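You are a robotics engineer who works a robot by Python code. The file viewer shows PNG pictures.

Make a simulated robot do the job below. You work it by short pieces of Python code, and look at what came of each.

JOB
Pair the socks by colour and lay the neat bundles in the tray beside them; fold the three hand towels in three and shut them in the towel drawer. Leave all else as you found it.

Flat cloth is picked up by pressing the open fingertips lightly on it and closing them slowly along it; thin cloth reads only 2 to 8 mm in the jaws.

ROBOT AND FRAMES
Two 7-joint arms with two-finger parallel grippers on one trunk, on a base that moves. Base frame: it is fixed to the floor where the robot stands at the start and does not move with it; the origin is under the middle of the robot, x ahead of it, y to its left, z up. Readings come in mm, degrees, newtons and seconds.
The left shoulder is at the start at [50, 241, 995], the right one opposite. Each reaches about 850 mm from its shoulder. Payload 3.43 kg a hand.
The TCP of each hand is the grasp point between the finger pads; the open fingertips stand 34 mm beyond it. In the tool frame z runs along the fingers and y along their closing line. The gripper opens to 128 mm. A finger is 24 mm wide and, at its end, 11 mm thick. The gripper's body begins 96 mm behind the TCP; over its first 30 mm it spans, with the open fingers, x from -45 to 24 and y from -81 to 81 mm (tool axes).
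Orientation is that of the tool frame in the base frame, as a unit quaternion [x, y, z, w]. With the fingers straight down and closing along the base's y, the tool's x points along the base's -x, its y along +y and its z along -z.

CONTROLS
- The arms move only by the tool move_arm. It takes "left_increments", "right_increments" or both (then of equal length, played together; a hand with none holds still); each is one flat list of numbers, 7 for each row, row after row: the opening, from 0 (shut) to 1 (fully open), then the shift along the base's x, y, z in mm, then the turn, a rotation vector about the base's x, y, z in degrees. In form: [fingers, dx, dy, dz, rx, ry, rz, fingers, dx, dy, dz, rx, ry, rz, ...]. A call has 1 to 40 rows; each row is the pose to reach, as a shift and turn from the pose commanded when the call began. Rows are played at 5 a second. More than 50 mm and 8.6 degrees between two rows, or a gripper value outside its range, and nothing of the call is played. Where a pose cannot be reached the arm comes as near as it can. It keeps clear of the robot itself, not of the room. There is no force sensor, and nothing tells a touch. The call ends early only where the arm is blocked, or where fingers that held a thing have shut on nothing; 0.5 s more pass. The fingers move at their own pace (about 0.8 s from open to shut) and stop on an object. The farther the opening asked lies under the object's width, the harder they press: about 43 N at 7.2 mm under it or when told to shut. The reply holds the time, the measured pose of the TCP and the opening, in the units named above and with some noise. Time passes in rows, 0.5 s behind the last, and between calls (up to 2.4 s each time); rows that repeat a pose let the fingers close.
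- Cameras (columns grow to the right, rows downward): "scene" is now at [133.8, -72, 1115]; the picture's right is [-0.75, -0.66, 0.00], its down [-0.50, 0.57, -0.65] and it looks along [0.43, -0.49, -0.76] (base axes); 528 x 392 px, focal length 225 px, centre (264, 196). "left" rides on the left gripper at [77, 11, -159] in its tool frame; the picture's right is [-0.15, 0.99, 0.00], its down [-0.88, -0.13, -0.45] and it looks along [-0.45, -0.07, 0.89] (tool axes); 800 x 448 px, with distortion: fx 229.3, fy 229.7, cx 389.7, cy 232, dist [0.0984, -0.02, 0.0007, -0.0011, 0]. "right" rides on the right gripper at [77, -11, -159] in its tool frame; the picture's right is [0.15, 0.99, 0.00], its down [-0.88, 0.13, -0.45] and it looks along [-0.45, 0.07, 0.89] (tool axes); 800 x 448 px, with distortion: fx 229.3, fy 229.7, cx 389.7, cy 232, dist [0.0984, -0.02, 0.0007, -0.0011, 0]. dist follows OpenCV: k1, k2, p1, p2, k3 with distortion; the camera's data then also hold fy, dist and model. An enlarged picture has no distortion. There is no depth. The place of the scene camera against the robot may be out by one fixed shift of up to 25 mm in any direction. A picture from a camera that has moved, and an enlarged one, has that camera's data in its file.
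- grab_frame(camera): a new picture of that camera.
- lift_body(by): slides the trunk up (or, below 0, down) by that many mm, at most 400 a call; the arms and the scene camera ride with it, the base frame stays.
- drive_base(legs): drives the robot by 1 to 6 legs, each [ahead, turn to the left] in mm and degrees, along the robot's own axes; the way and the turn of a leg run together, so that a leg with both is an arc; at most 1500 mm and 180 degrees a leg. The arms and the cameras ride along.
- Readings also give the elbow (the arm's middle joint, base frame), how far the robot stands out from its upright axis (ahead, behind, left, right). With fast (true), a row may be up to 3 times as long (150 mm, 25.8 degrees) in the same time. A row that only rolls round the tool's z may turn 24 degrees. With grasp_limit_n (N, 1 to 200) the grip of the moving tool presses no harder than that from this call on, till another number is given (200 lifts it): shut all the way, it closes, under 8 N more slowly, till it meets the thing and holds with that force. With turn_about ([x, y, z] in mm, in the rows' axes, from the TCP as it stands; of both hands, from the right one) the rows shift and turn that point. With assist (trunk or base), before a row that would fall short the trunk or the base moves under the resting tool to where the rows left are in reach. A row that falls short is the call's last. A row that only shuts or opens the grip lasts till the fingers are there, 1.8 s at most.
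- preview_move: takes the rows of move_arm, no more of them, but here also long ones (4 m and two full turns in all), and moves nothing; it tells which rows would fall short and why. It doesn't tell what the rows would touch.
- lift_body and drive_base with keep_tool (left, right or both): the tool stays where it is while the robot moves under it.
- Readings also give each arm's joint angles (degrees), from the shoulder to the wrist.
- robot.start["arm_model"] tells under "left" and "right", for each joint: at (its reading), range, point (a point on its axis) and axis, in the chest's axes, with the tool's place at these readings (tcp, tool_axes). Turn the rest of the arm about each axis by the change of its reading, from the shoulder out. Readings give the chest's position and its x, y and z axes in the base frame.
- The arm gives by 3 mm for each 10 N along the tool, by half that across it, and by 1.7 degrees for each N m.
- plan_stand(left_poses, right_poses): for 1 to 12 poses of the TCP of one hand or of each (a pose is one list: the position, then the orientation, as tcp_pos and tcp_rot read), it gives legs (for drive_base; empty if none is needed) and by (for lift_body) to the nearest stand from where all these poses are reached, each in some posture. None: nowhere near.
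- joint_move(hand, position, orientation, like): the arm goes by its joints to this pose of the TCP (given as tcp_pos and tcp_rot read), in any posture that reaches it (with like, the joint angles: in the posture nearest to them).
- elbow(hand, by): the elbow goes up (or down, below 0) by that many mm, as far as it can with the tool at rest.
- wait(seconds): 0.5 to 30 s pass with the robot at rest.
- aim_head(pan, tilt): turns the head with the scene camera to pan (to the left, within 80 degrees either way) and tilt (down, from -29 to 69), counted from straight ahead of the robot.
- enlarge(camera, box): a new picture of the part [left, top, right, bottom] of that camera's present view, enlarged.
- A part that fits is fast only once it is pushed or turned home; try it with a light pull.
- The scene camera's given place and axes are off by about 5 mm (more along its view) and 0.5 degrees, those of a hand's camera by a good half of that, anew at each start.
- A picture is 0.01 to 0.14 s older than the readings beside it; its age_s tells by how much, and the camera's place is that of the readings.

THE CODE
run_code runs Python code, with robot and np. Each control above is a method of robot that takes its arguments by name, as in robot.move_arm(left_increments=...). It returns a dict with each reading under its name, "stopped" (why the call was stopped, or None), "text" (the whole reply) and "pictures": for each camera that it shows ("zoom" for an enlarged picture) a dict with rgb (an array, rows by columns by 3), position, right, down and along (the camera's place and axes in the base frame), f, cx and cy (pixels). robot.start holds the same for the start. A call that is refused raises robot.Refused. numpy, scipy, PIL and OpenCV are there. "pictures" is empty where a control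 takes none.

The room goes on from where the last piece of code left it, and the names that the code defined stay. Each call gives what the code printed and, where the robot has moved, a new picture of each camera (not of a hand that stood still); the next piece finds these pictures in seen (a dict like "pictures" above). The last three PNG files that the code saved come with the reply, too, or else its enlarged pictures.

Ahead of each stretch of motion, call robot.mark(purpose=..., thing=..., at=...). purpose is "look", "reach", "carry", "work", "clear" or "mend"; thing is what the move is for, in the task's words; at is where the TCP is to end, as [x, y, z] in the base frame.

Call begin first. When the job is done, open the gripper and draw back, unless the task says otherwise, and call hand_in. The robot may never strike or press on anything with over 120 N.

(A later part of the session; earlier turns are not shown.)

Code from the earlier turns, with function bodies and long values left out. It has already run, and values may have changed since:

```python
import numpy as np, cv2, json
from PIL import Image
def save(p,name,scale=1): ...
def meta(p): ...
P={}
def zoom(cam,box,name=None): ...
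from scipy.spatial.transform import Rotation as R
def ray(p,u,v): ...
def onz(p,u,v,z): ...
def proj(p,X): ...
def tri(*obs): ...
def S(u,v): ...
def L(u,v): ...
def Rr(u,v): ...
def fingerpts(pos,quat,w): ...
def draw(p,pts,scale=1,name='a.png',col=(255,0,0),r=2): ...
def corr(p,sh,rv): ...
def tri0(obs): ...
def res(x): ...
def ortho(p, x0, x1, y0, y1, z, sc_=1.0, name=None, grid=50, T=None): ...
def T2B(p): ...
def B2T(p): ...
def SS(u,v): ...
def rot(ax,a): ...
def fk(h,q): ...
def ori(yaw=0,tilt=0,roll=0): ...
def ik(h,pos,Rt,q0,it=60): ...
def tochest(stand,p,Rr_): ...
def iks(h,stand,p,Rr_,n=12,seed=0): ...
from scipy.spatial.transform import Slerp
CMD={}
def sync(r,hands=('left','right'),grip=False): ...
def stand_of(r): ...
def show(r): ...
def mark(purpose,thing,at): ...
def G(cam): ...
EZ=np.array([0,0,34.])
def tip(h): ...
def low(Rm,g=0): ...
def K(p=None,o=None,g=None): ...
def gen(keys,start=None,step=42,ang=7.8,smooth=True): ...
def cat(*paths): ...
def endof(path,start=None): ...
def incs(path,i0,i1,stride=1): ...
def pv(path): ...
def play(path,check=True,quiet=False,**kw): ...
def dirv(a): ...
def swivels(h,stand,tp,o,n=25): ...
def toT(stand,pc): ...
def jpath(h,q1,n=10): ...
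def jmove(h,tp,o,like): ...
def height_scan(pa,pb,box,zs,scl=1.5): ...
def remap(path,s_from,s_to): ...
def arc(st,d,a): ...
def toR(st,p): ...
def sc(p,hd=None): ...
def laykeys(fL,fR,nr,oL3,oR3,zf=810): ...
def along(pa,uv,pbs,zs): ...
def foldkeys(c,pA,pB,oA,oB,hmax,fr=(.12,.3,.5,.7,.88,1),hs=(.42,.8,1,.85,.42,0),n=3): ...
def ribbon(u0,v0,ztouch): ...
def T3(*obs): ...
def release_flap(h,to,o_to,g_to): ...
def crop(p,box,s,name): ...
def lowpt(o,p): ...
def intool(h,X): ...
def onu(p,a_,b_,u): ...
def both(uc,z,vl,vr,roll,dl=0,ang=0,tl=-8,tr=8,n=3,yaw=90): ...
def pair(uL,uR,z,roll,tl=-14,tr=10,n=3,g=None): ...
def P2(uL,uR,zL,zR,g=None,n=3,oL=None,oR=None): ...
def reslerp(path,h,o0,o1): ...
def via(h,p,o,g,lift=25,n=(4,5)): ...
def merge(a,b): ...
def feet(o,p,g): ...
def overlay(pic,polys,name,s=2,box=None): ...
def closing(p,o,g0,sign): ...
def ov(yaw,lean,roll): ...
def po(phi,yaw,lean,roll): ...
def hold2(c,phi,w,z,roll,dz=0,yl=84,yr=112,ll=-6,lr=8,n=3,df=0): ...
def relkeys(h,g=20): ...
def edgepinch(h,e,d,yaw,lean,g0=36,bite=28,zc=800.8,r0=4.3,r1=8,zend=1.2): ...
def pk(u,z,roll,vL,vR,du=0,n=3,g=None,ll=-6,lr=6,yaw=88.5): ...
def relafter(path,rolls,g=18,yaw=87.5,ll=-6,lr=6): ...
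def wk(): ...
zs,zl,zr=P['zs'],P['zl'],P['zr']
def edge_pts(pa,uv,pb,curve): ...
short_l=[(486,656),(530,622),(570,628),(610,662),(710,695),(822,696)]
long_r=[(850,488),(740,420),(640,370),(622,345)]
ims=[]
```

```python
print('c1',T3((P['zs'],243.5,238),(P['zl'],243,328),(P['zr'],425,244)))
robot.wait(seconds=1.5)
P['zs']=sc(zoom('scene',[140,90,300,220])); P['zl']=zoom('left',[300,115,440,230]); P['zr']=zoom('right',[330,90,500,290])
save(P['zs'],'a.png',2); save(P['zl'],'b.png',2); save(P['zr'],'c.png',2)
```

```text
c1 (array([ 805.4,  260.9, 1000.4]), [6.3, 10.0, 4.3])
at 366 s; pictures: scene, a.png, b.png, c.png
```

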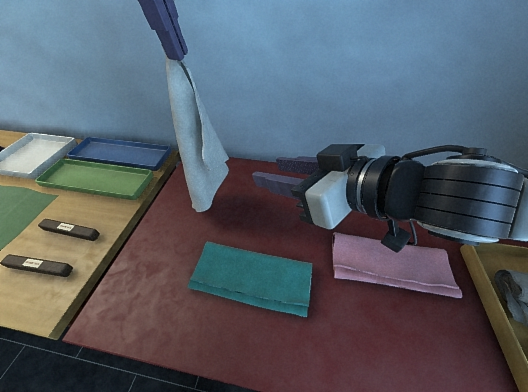

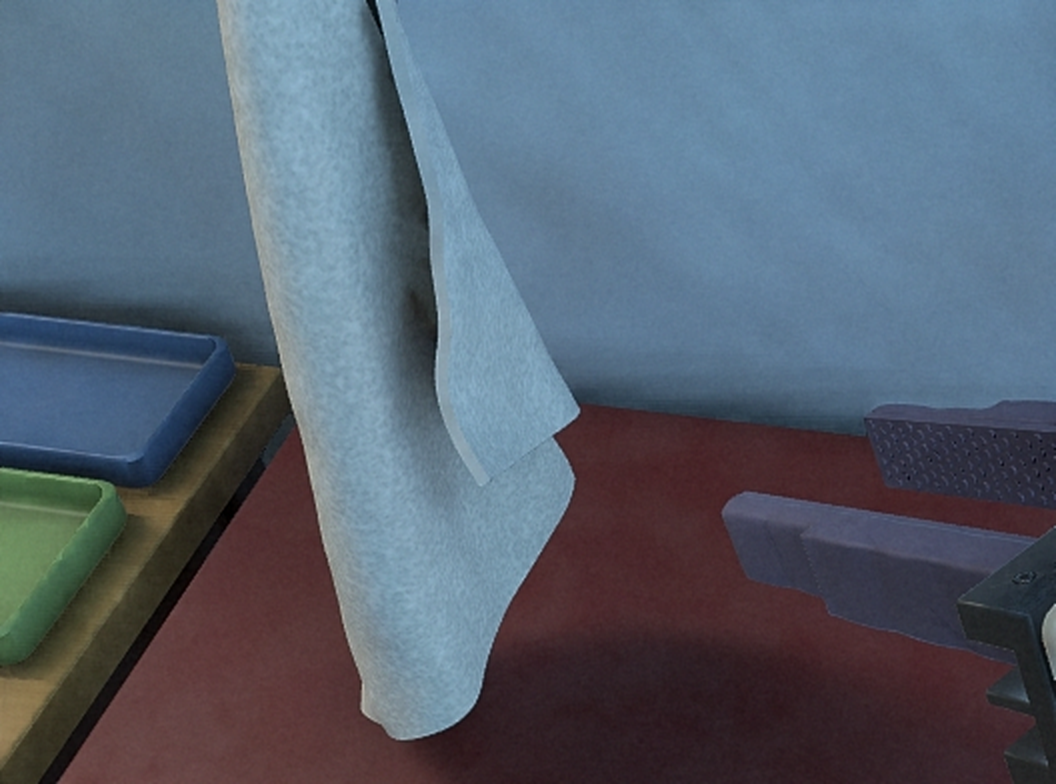

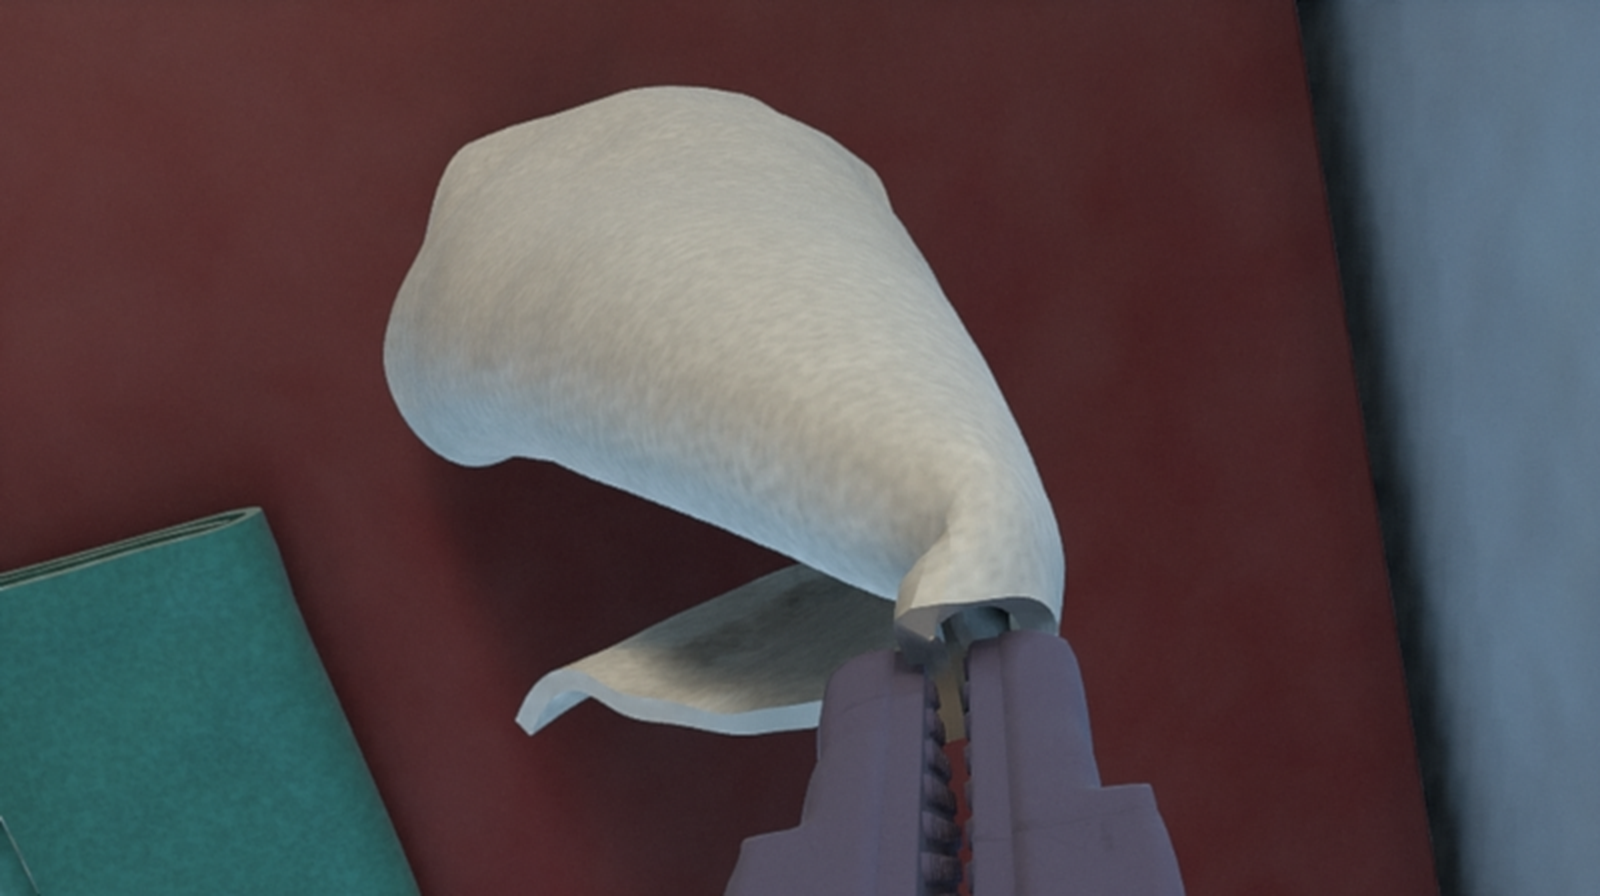

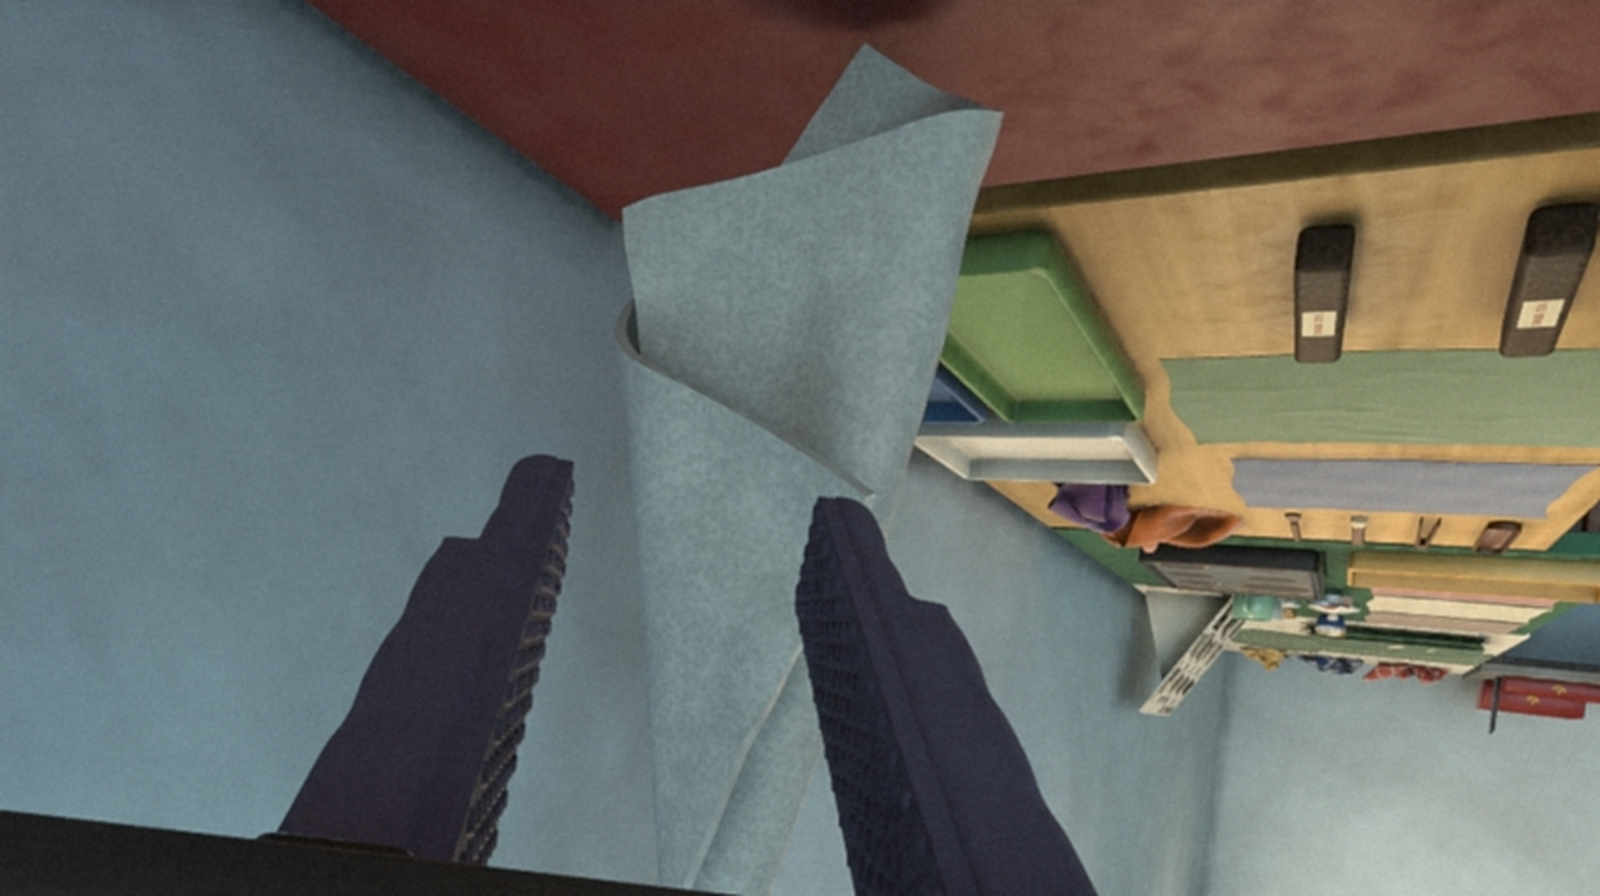

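```python
print('c1',T3((P['zs'],241.5,241),(P['zl'],262,363),(P['zr'],436,248)))
oA=ori(24,62,0); fz=oA.apply([0,0,1]); E=np.array([814,259,1018.])
pre=E-fz*40
path=gen([dict(R=K(pre,oA,38),n=6)])
test=gen([dict(R=K(E+fz*28),n=4)],start=endof(path))
if pv(cat(path,test)):
    mark('reach','white towel',E); r=play(path,check=False)
    P['zs']=sc(zoom('scene',[140,90,300,220])); P['zl']=zoom('left',[280,125,420,240]); P['zr']=zoom('right',[310,110,480,280])
    save(P['zs'],'a.png',2); save(P['zl'],'b.png',2); save(P['zr'],'c.png',2)
```

```text
c1 (array([ 800.1,  253.1, 1005.1]), [0.5, 0.6, 1.1])
preview 10 rows, stride 1 : every row is in reach
t 369.4 stopped None stand [ 321.9   69.6    2.4 1197.8]
  left [ 843.9  290.  1224.5] d [ 1.3  0.  -0.2] ang 0.4 grip 3.2 elbow [ 542.  467. 1397.] q [ 139.   32. -118.   81.  -61.   86.  123.]
  right [ 754.9  232.3 1052.7] d [ 0.6 -0.2 -0. ] ang 0.2 grip 39.6 elbow [ 677. -124. 1103.] q [ 72.  -2. -85. 114.  12. -98.  80.]
at 370 s; pictures: scene, right, a.png, b.png, c.png
```

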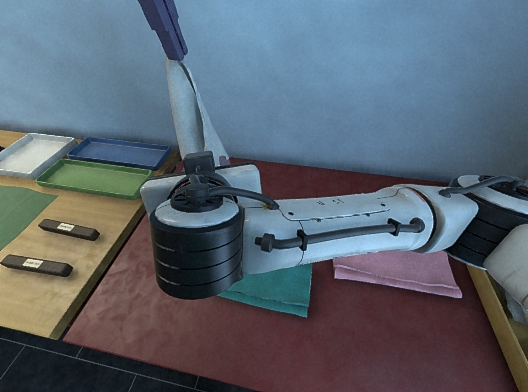

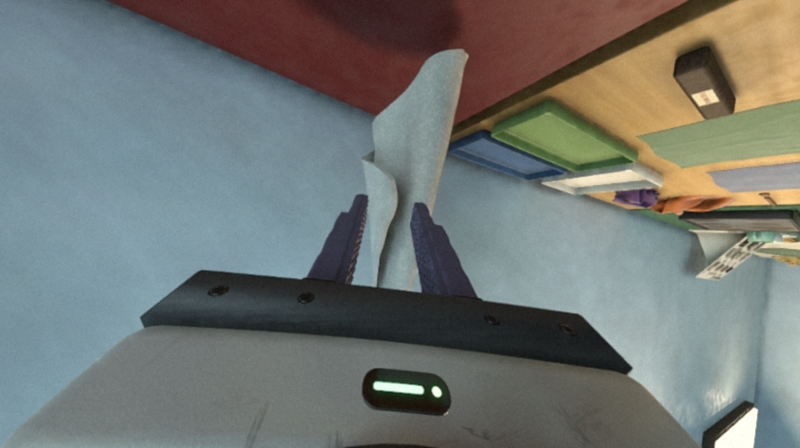

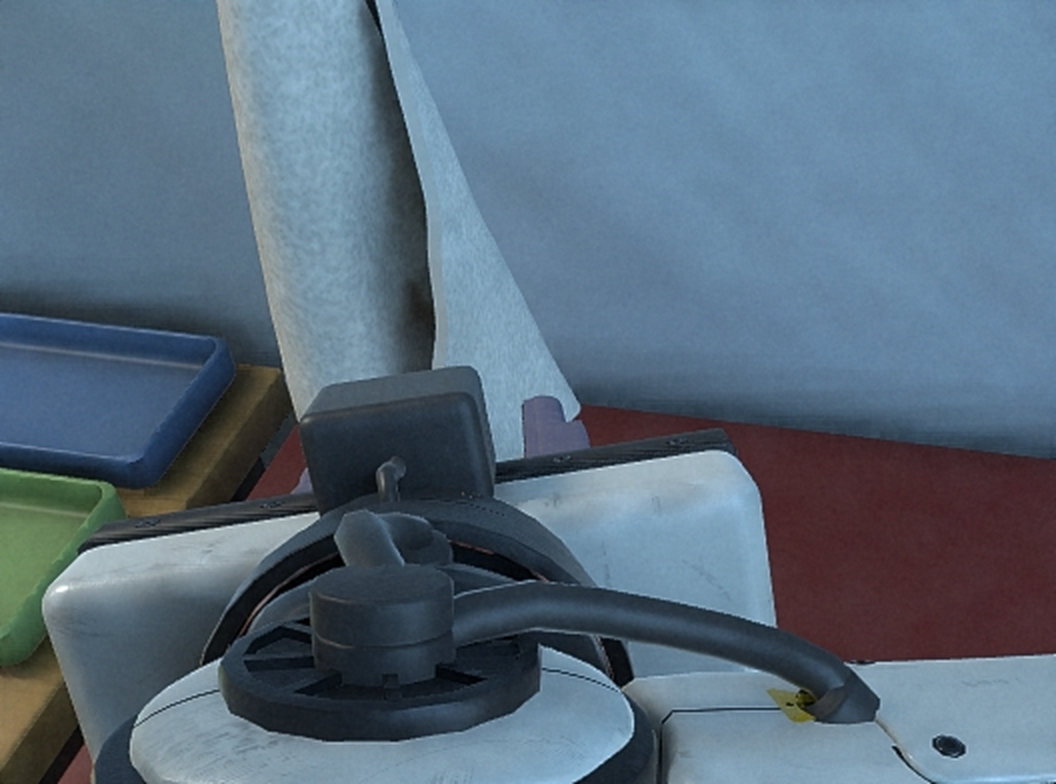

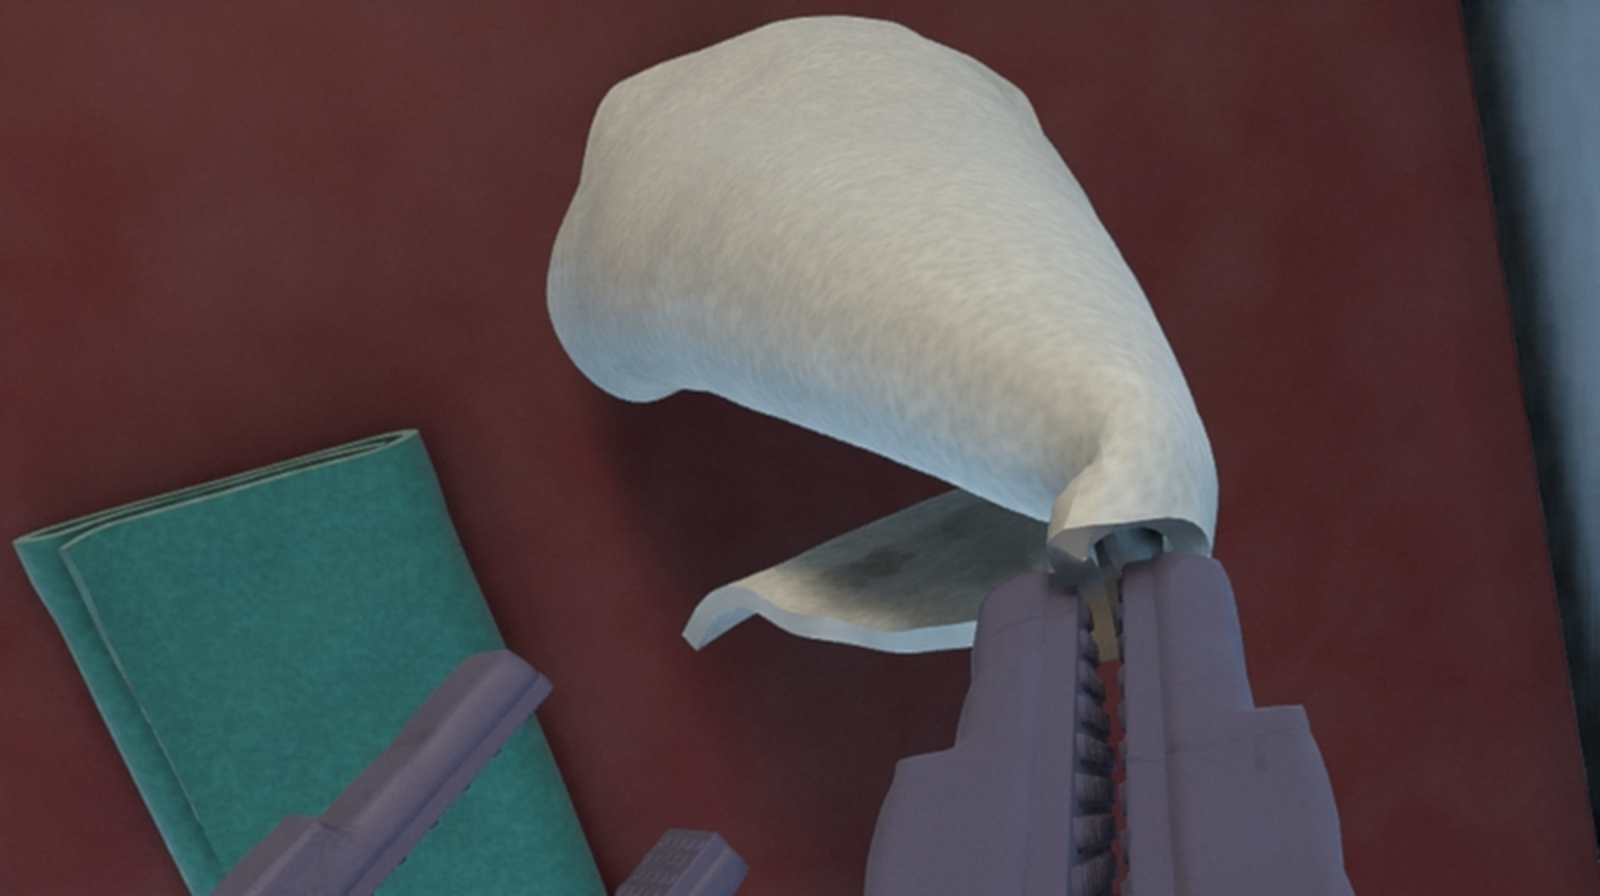

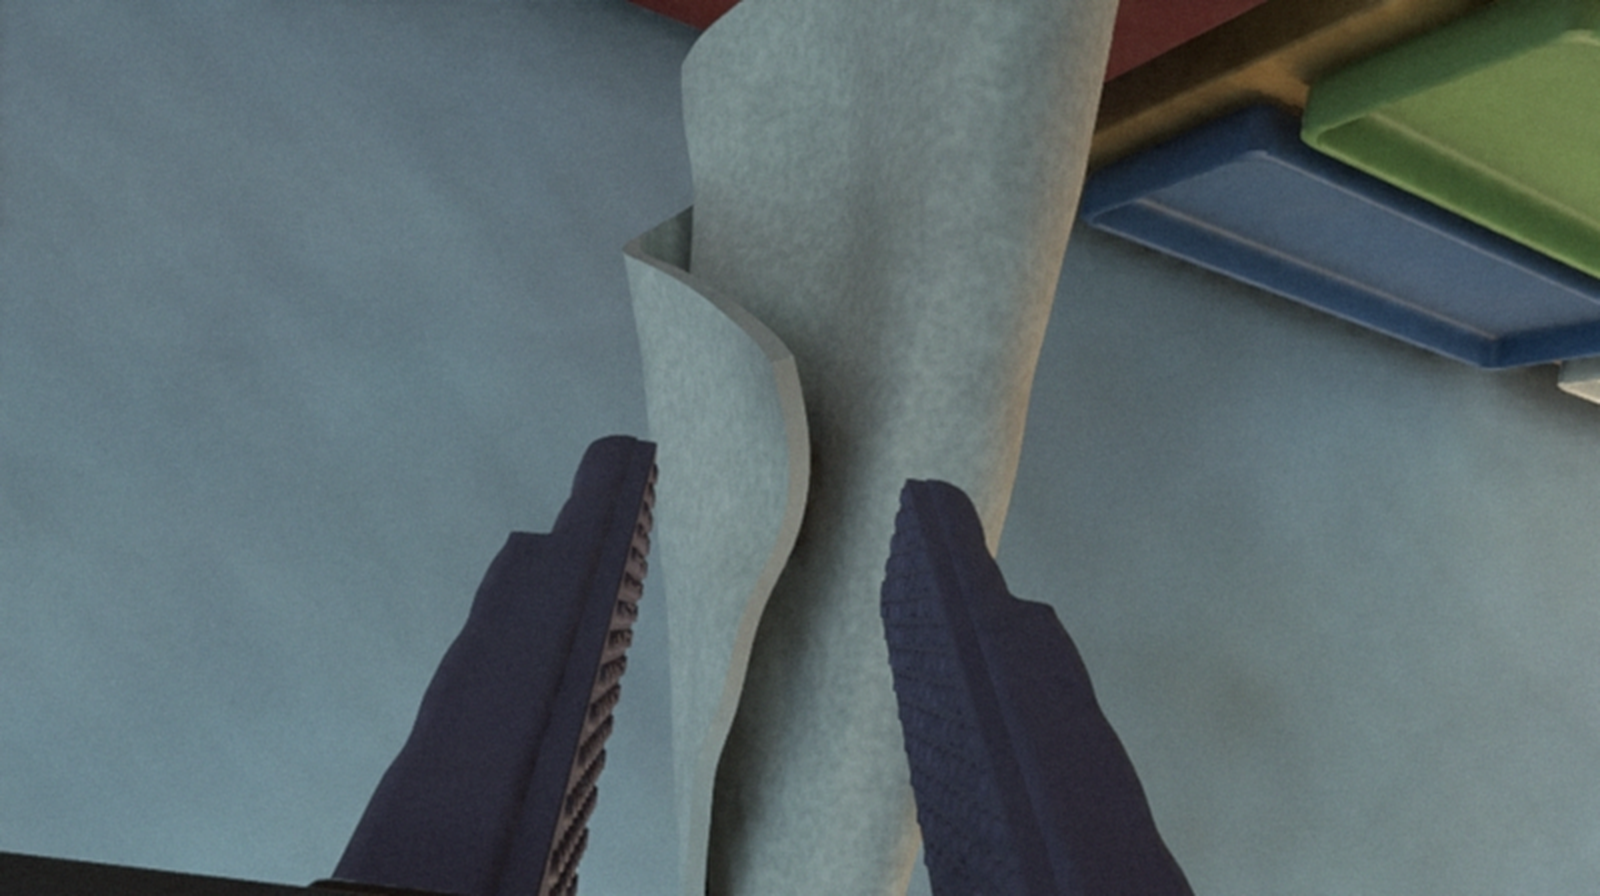

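```python
zl,zr=P['zl'],P['zr']
c1,e=T3((zl,346,320.5),(zr,391.5,179)); print(c1,e,intool('right',c1))
sh=[(692,641),(720,605),(755,600),(800,622),(900,640),(972,634)]
for uv in [(797,420),(798,500),(775,570),(742,650)]:
    X=edge_pts(zr,uv,zl,sh); print(uv,X,intool('right',X[0]))
q=intool('right',c1); o=CMD['right'][1]
tgt=tip('right')+o.apply([q[0]-19,q[1]*0+0,q[2]+27]); print(tgt)
```

```text
[ 803.4  252.6 1002.6] [0.0, 0.0] [19.4 -1.5 36.3]
(797, 420) (array([ 809. ,  259.6, 1012.3]), 0.5, array([711.3, 616.2])) [ 7.1  2.6 38.8]
(798, 500) (array([ 805. ,  260.5, 1028. ]), 0.0, array([693.9, 638.5])) [-5.3  5.  28.6]
(775, 570) (array([ 820.4,  265.7, 1040.6]), 0.1, array([765.9, 605.3])) [-24.    3.5  36.9]
(742, 650) (array([ 827.9,  264.1, 1057.7]), 0.1, array([817.2, 625.1])) [-42.   -1.   34.4]
[ 832.7  267.3 1006.7]
at 370 s; pictures: none, as the robot has not moved
```

```python
tgt=tip('right')+o.apply([0.5,-3,63])
path=cat(gen([dict(R=K(tgt,None,34),n=4)]))
path=cat(path,gen([dict(R=K(None,None,13),n=3),dict(R=K(None,None,0),n=2),dict(n=1)],start=endof(path),smooth=False))
mark('reach','white towel',tgt-o.apply(EZ))
r=play(path)
save(zoom('left',[280,125,420,240]),'a.png',2); save(zoom('right',[310,110,480,280]),'b.png',2)
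```

```text
preview 10 rows, stride 1 : every row is in reach
t 372.7 stopped None stand [ 321.9   69.6    2.4 1198.7]
  left [ 843.8  290.2 1224.6] d [ 1.2  0.2 -0.1] ang 0.4 grip 3.2 elbow [ 542.  467. 1398.] q [ 139.   32. -118.   82.  -61.   86.  123.]
  right [ 806.3  252.3 1022.6] d [ 0.1  0.1 -0.1] ang 0.1 grip 2.8 elbow [ 675. -125. 1097.] q [ 71.  -2. -86. 102.  11. -86.  79.]
at 373 s; pictures: scene, right, a.png, b.png
```

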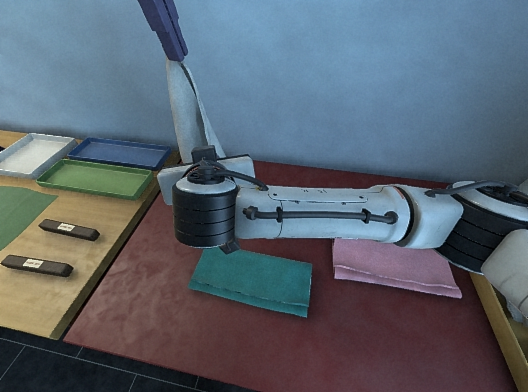

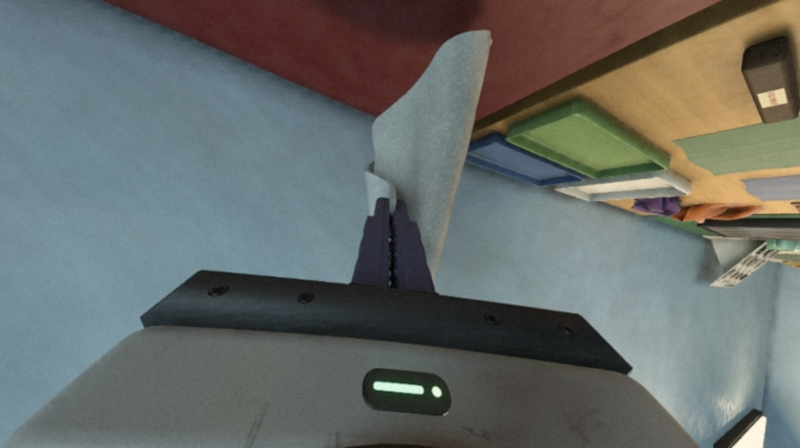

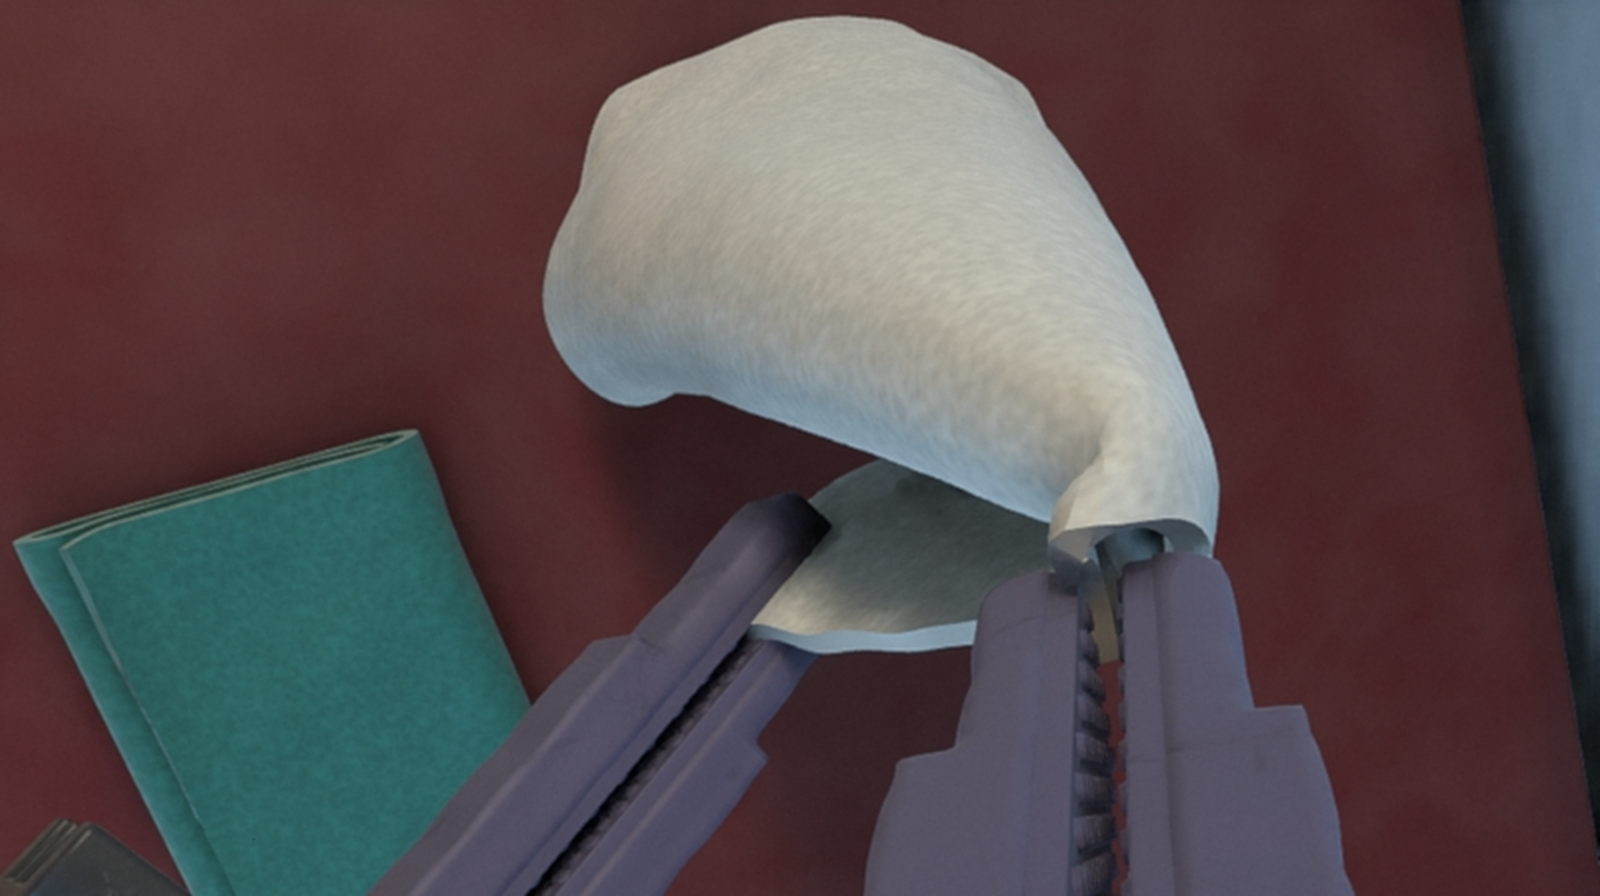

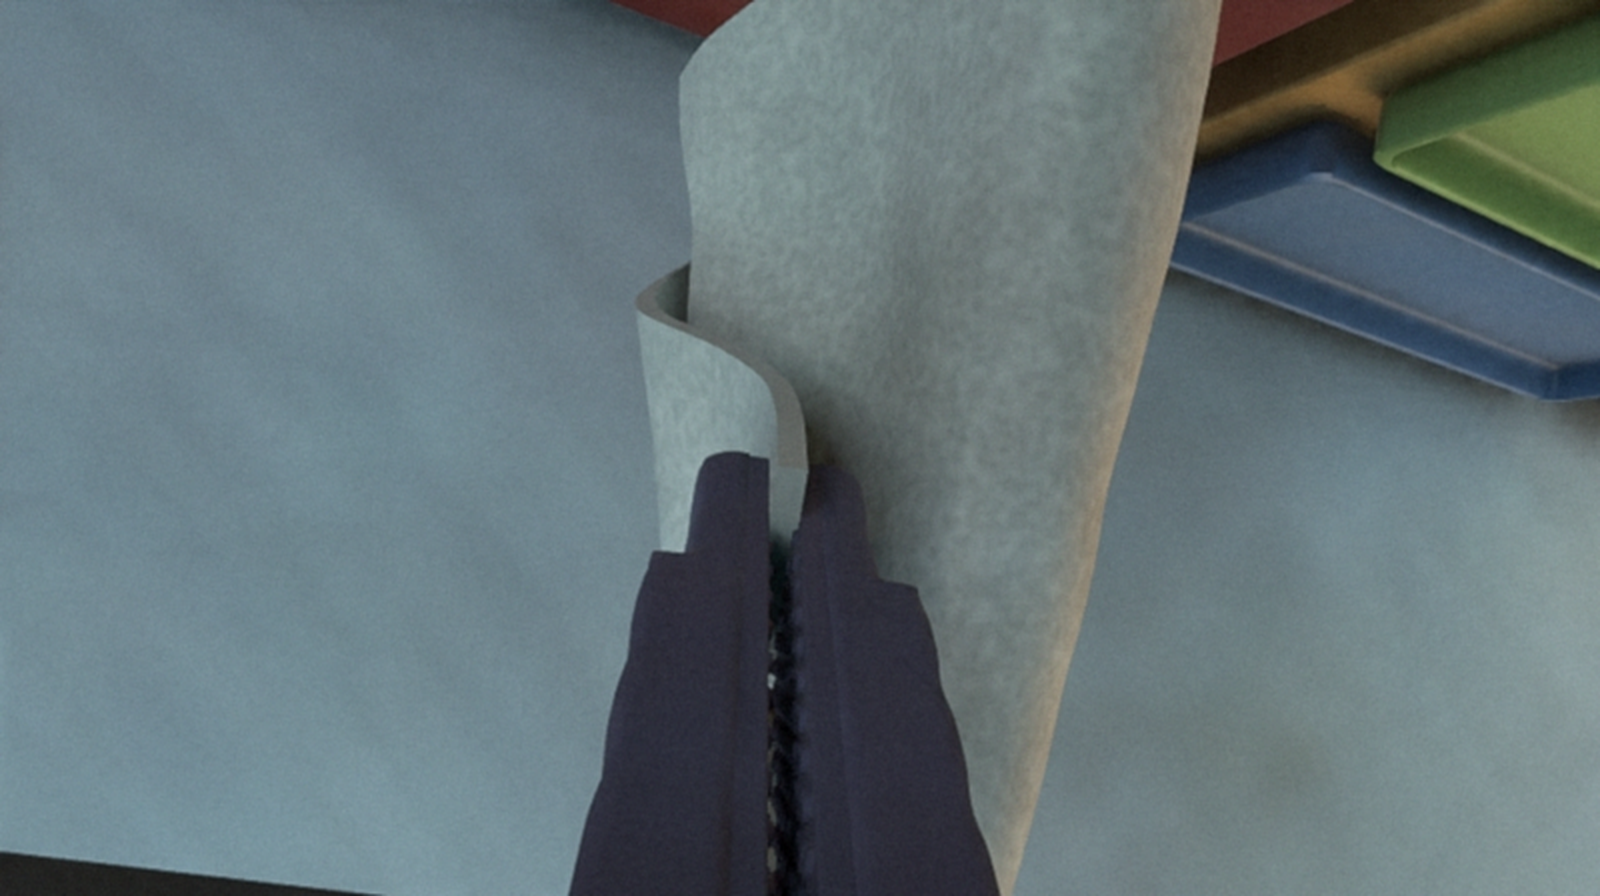

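```python
oR0=CMD['right'][1]; oR3=ov(90,8,-48); sl=Slerp([0,1],R.concatenate([oR0,oR3]))
path=gen([dict(L=K([862,285,1190],ov(206,0,-25)),R=K([850,190,1075],sl(.33)),n=8),
          dict(L=K([900,268,1180],ov(148,-3,-37)),R=K([895,115,1135],sl(.67)),n=8),
          dict(L=K([960,248,1160],ov(88,-8,-48)),R=K([960,54,1160],oR3),n=8)])
mark('work','white towel',[935,251,1183])
r=play(path)
P['s18']=sc(G('scene')); save(P['s18'],'a.png',2)
```

```text
preview 24 rows, stride 1 : every row is in reach
t 378.8 stopped None stand [ 321.9   69.6    2.4 1198.6]
  left [ 936.4  251.4 1182.6] d [1.6 0.2 0.1] ang 0.2 grip 3.4 elbow [ 560.  497. 1350.] q [ 128.   38. -115.  100. -101.   54.  -22.]
  right [ 934.7   51.4 1182.2] d [-0.   0.6 -0.3] ang 0.2 grip 2.8 elbow [ 677. -250. 1266.] q [102.  21. -80.  94.  58. -85. -12.]
at 379 s; pictures: scene, right, left, a.png
```

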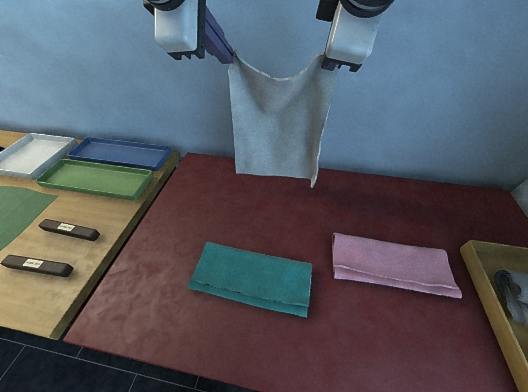

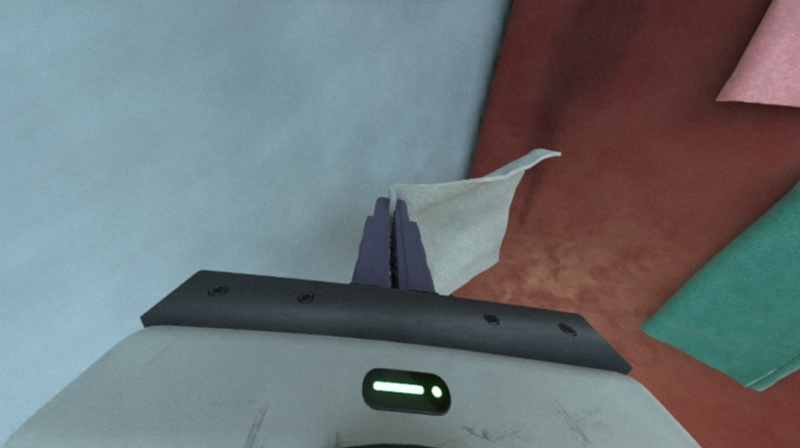

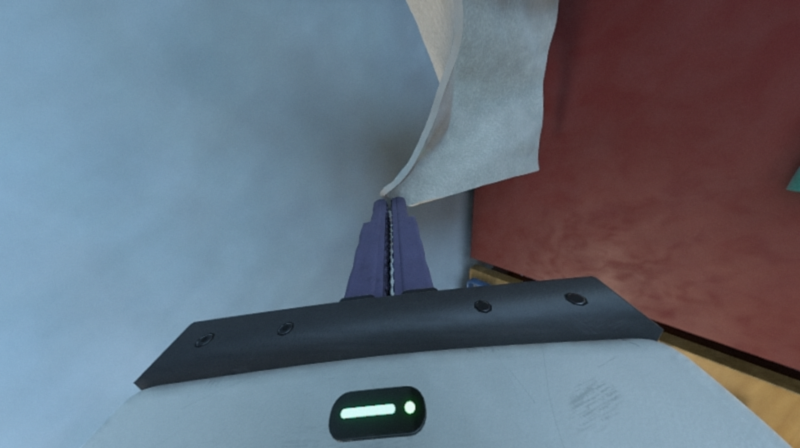

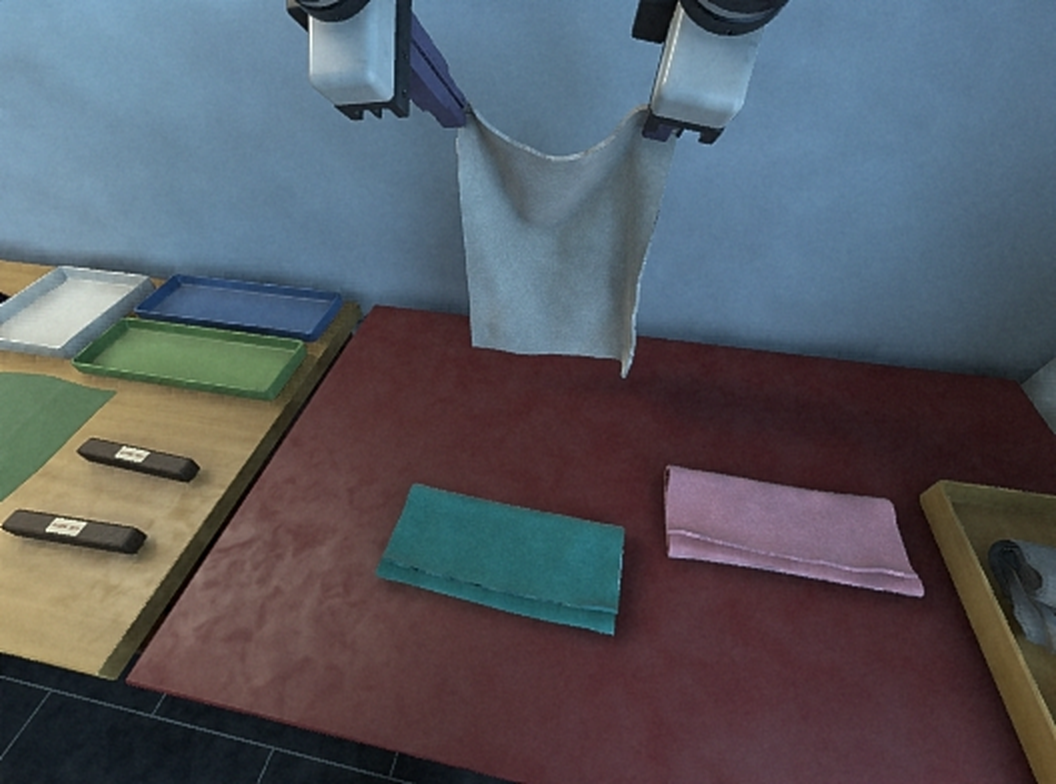

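```python
s=sc(G('scene')); ll=G('left'); rr=G('right')
zs=sc(zoom('scene',[200,35,370,200])); zl=zoom('left',[340,0,600,230]); zr=zoom('right',[370,120,590,300])
P['zs'],P['zl'],P['zr']=zs,zl,zr
save(zs,'a.png',2); save(zl,'b.png',2); save(zr,'c.png',2)
```

```text
at 382 s; pictures: a.png, b.png, c.png
```

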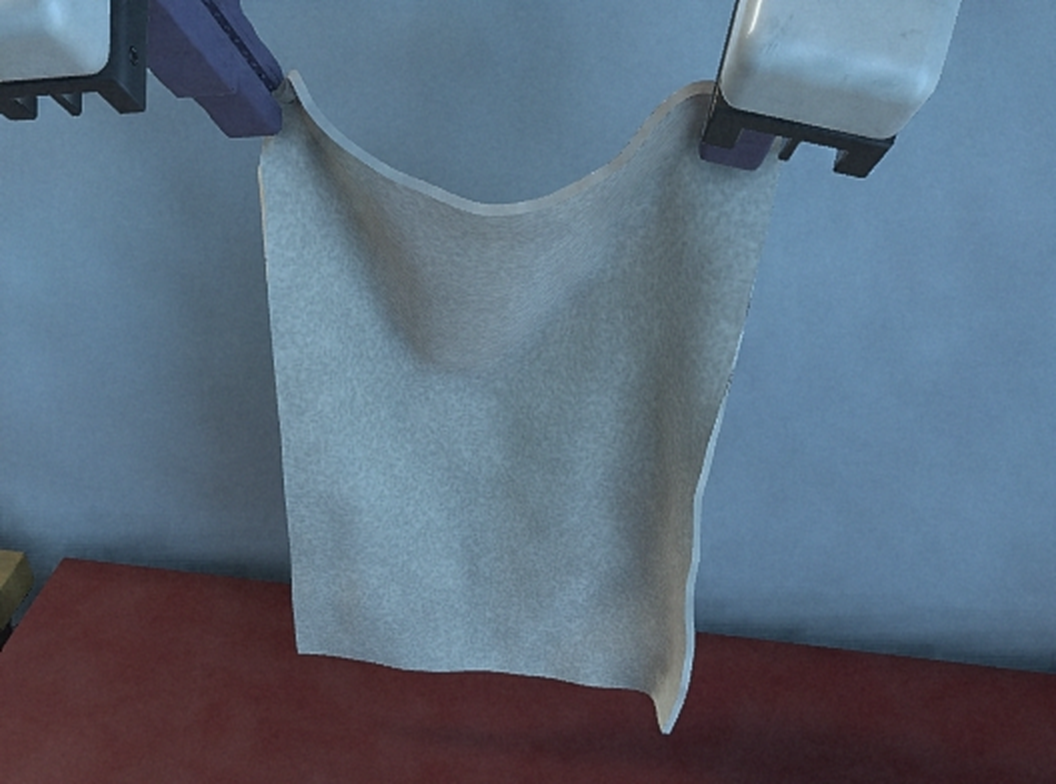

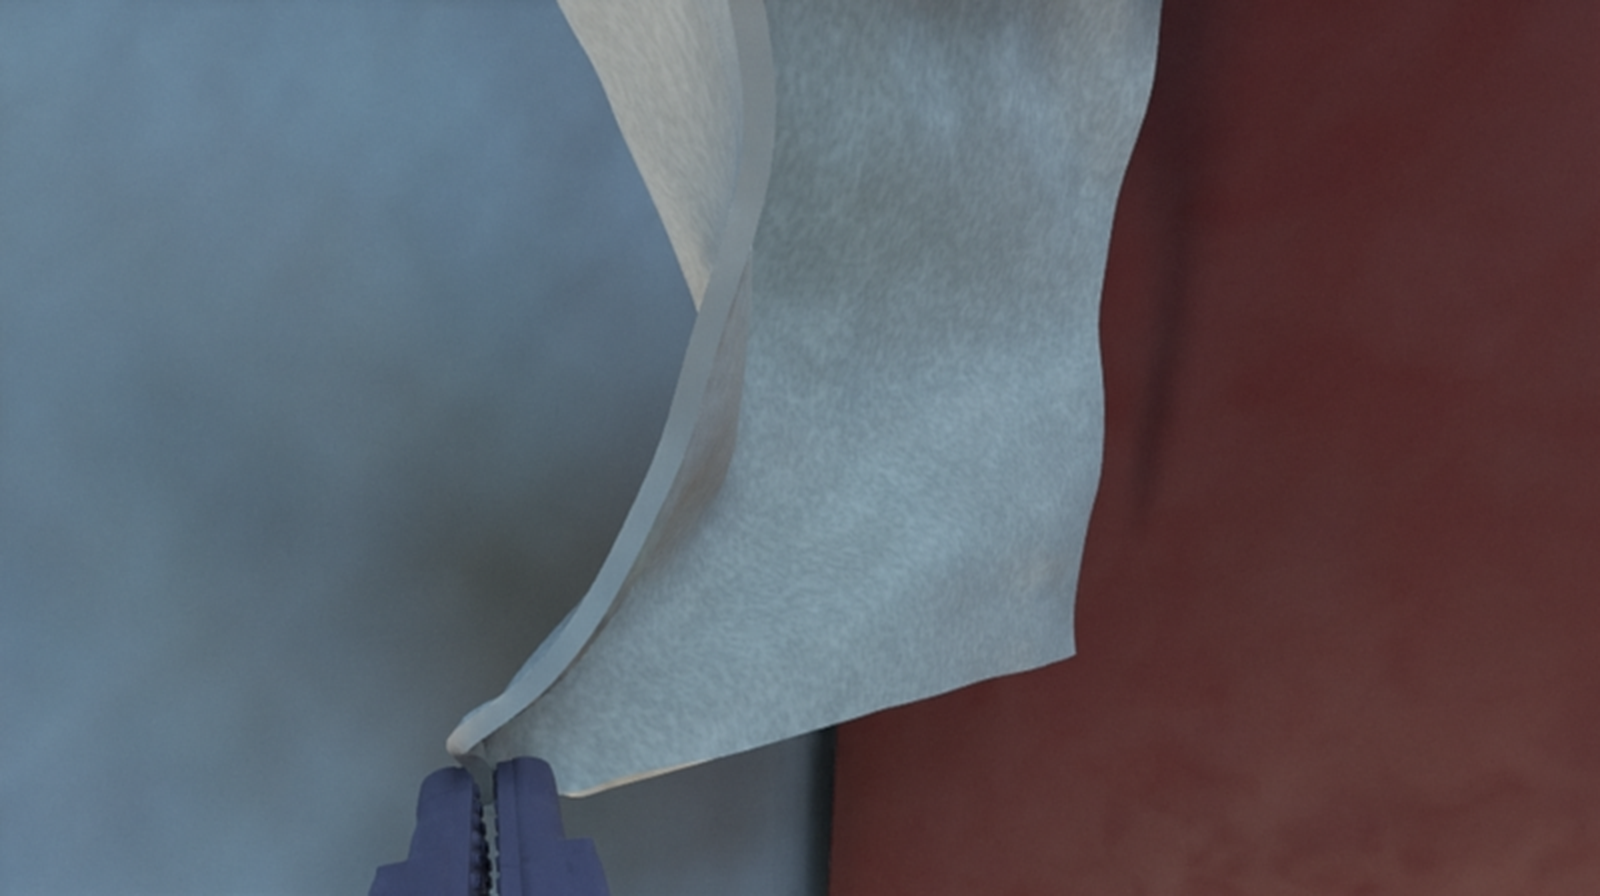

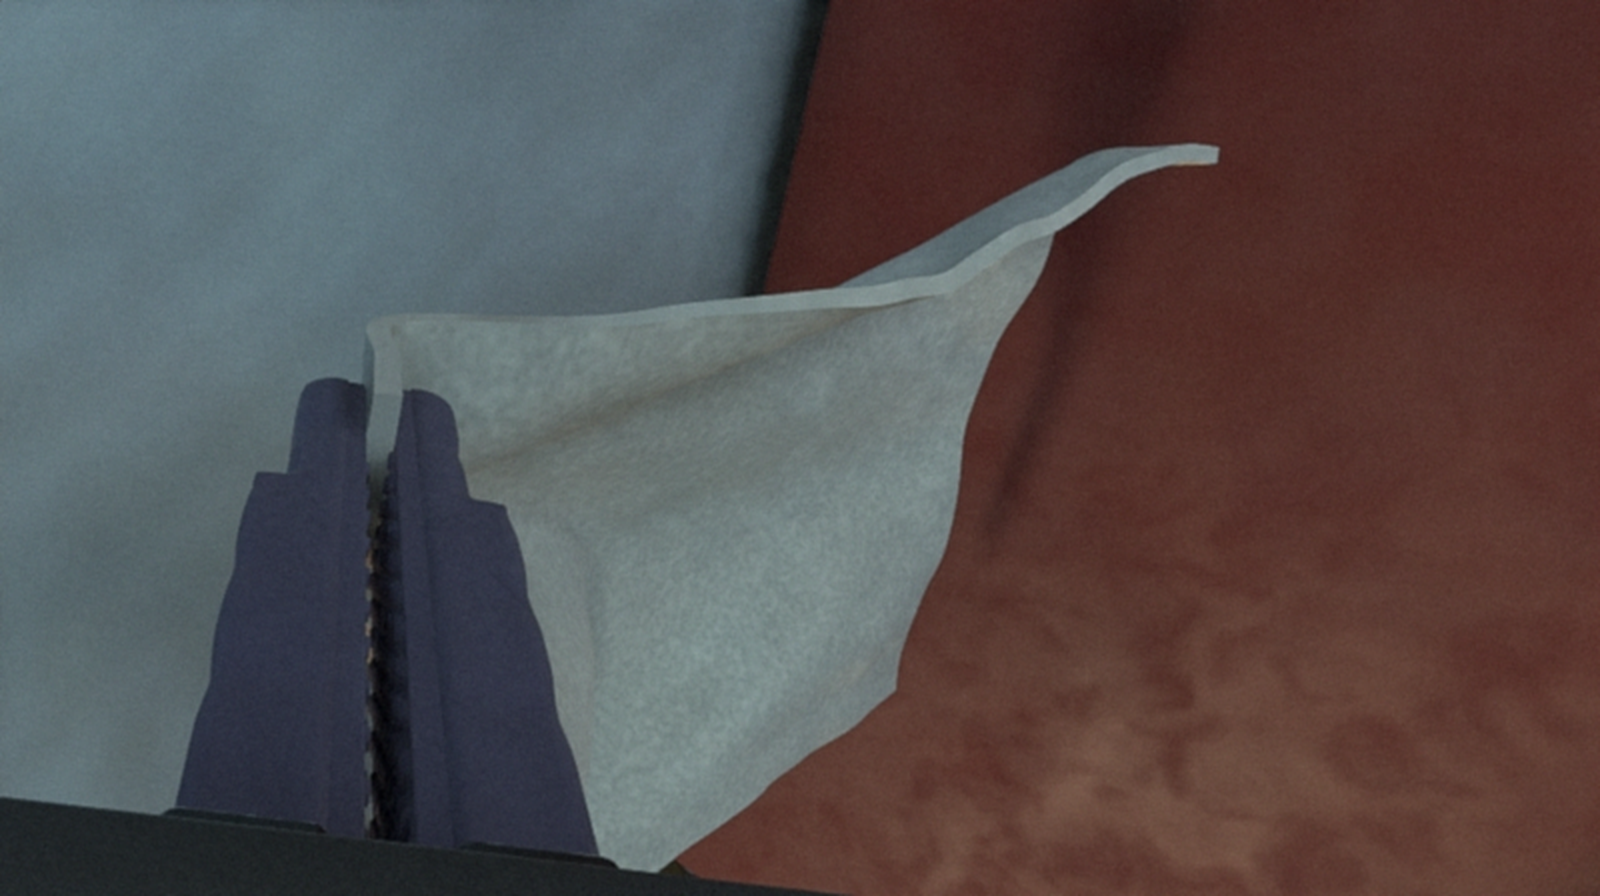

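```python
print('BL',T3((zs,149,326.5),(zl,538,327.5),(zr,448,344)))
print('BR',T3((zs,333,366.5),(zr,609,77.5)))
top=[(455,745),(505,708),(590,610),(660,470),(700,330),(745,190),(755,80),(745,0)]
pts=[]
for uv in [(295,78),(335,135),(400,178),(480,208),(540,202)]:
    X=edge_pts(zs,uv,zl,top); print(uv,X); pts.append(X[0])
for uv in [(610,165),(660,115),(705,88)]:
    print(uv,[onu(zs,uv[0]/2,uv[1]/2,u).round() for u in (935,950,965)])
print(np.linalg.norm(np.diff(pts,axis=0),axis=1))
print('left side top',onu(zs,130,87,962),'right side top',onu(zs,389,80,965))
```

```text
BL (array([952.9, 257.5, 861.2]), [3.1, 2.6, 2.1])
BR (array([919.1,  33.2, 868.1]), [1.2, 1.2])
(295, 78) (array([ 951.5,  227.9, 1175.3]), 0.9, array([455., 745.]))
(335, 135) (array([ 938.3,  210.4, 1159.8]), 0.1, array([557.8, 647.2]))
(400, 178) (array([ 919.1,  180.2, 1152.4]), 0.1, array([664.1, 455.5]))
(480, 208) (array([ 907.3,  146.8, 1148. ]), 0.0, array([745., 190.]))
(540, 202) (array([ 906.5,  125.2, 1151. ]), 1.2, array([745.,   0.]))
(610, 165) [array([ 935.,  101., 1156.]), array([ 950.,  102., 1151.]), array([ 965.,  102., 1146.])]
(660, 115) [array([ 935.,   85., 1174.]), array([ 950.,   85., 1170.]), array([ 965.,   85., 1165.])]
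(705, 88) [array([ 935.,   70., 1184.]), array([ 950.,   70., 1179.]), array([ 965.,   69., 1175.])]
[26.8 36.6 35.7 21.8]
left side top [ 962.   251.8 1134.9] right side top [ 965.    36.4 1151.5]
at 382 s; pictures: none, as the robot has not moved
```

```python
def wkey(u,z,roll,n=3,vL=267,vR=45,yl=80,yr=90,ll=-8,lr=6,du=0,g=None): return dict(L=K([u+du/2,vL,z],ov(yl,ll,roll),g),R=K([u-du/2,vR,z],ov(yr,lr,roll),g),n=n)
ks=[wkey(1012,1128,-48,vL=264,vR=47,yl=86),wkey(1014,1097,-48,n=2,yl=84),wkey(962,1075,-46,yl=82),wkey(893,1025,-40),wkey(815,957,-32),wkey(752,900,-24),wkey(712,868,-18)]
mark('work','white towel',[702,270,900])
r=play(gen(ks))
P['s16']=sc(G('scene')); P['l16']=G('left'); P['r16']=G('right')
ortho(P['s16'],700,1060,-40,320,803,2.4,'a.png',T=T2B,grid=20); ortho(P['l16'],700,1060,-40,320,803,2.4,'b.png',T=T2B,grid=20); ortho(P['r16'],700,1060,-40,320,803,2.4,'c.png',T=T2B,grid=20)
```

```text
preview 20 rows, stride 1 : every row is in reach
t 386.5 stopped None stand [ 321.9   69.6    2.4 1197.4]
  left [703.  271.5 900.1] d [1.5 0.  0.1] ang 0.3 grip 3.0 elbow [ 538.  564. 1238.] q [ 106.   55. -125.  133. -117.   57.  -16.]
  right [701.2  42.1 899.8] d [-0.3  0.4 -0.4] ang 0.3 grip 2.8 elbow [ 669. -278. 1135.] q [ 78.  27. -94. 125.  57. -87.  13.]
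at 387 s; pictures: scene, right, left, a.png, b.png, c.png
```

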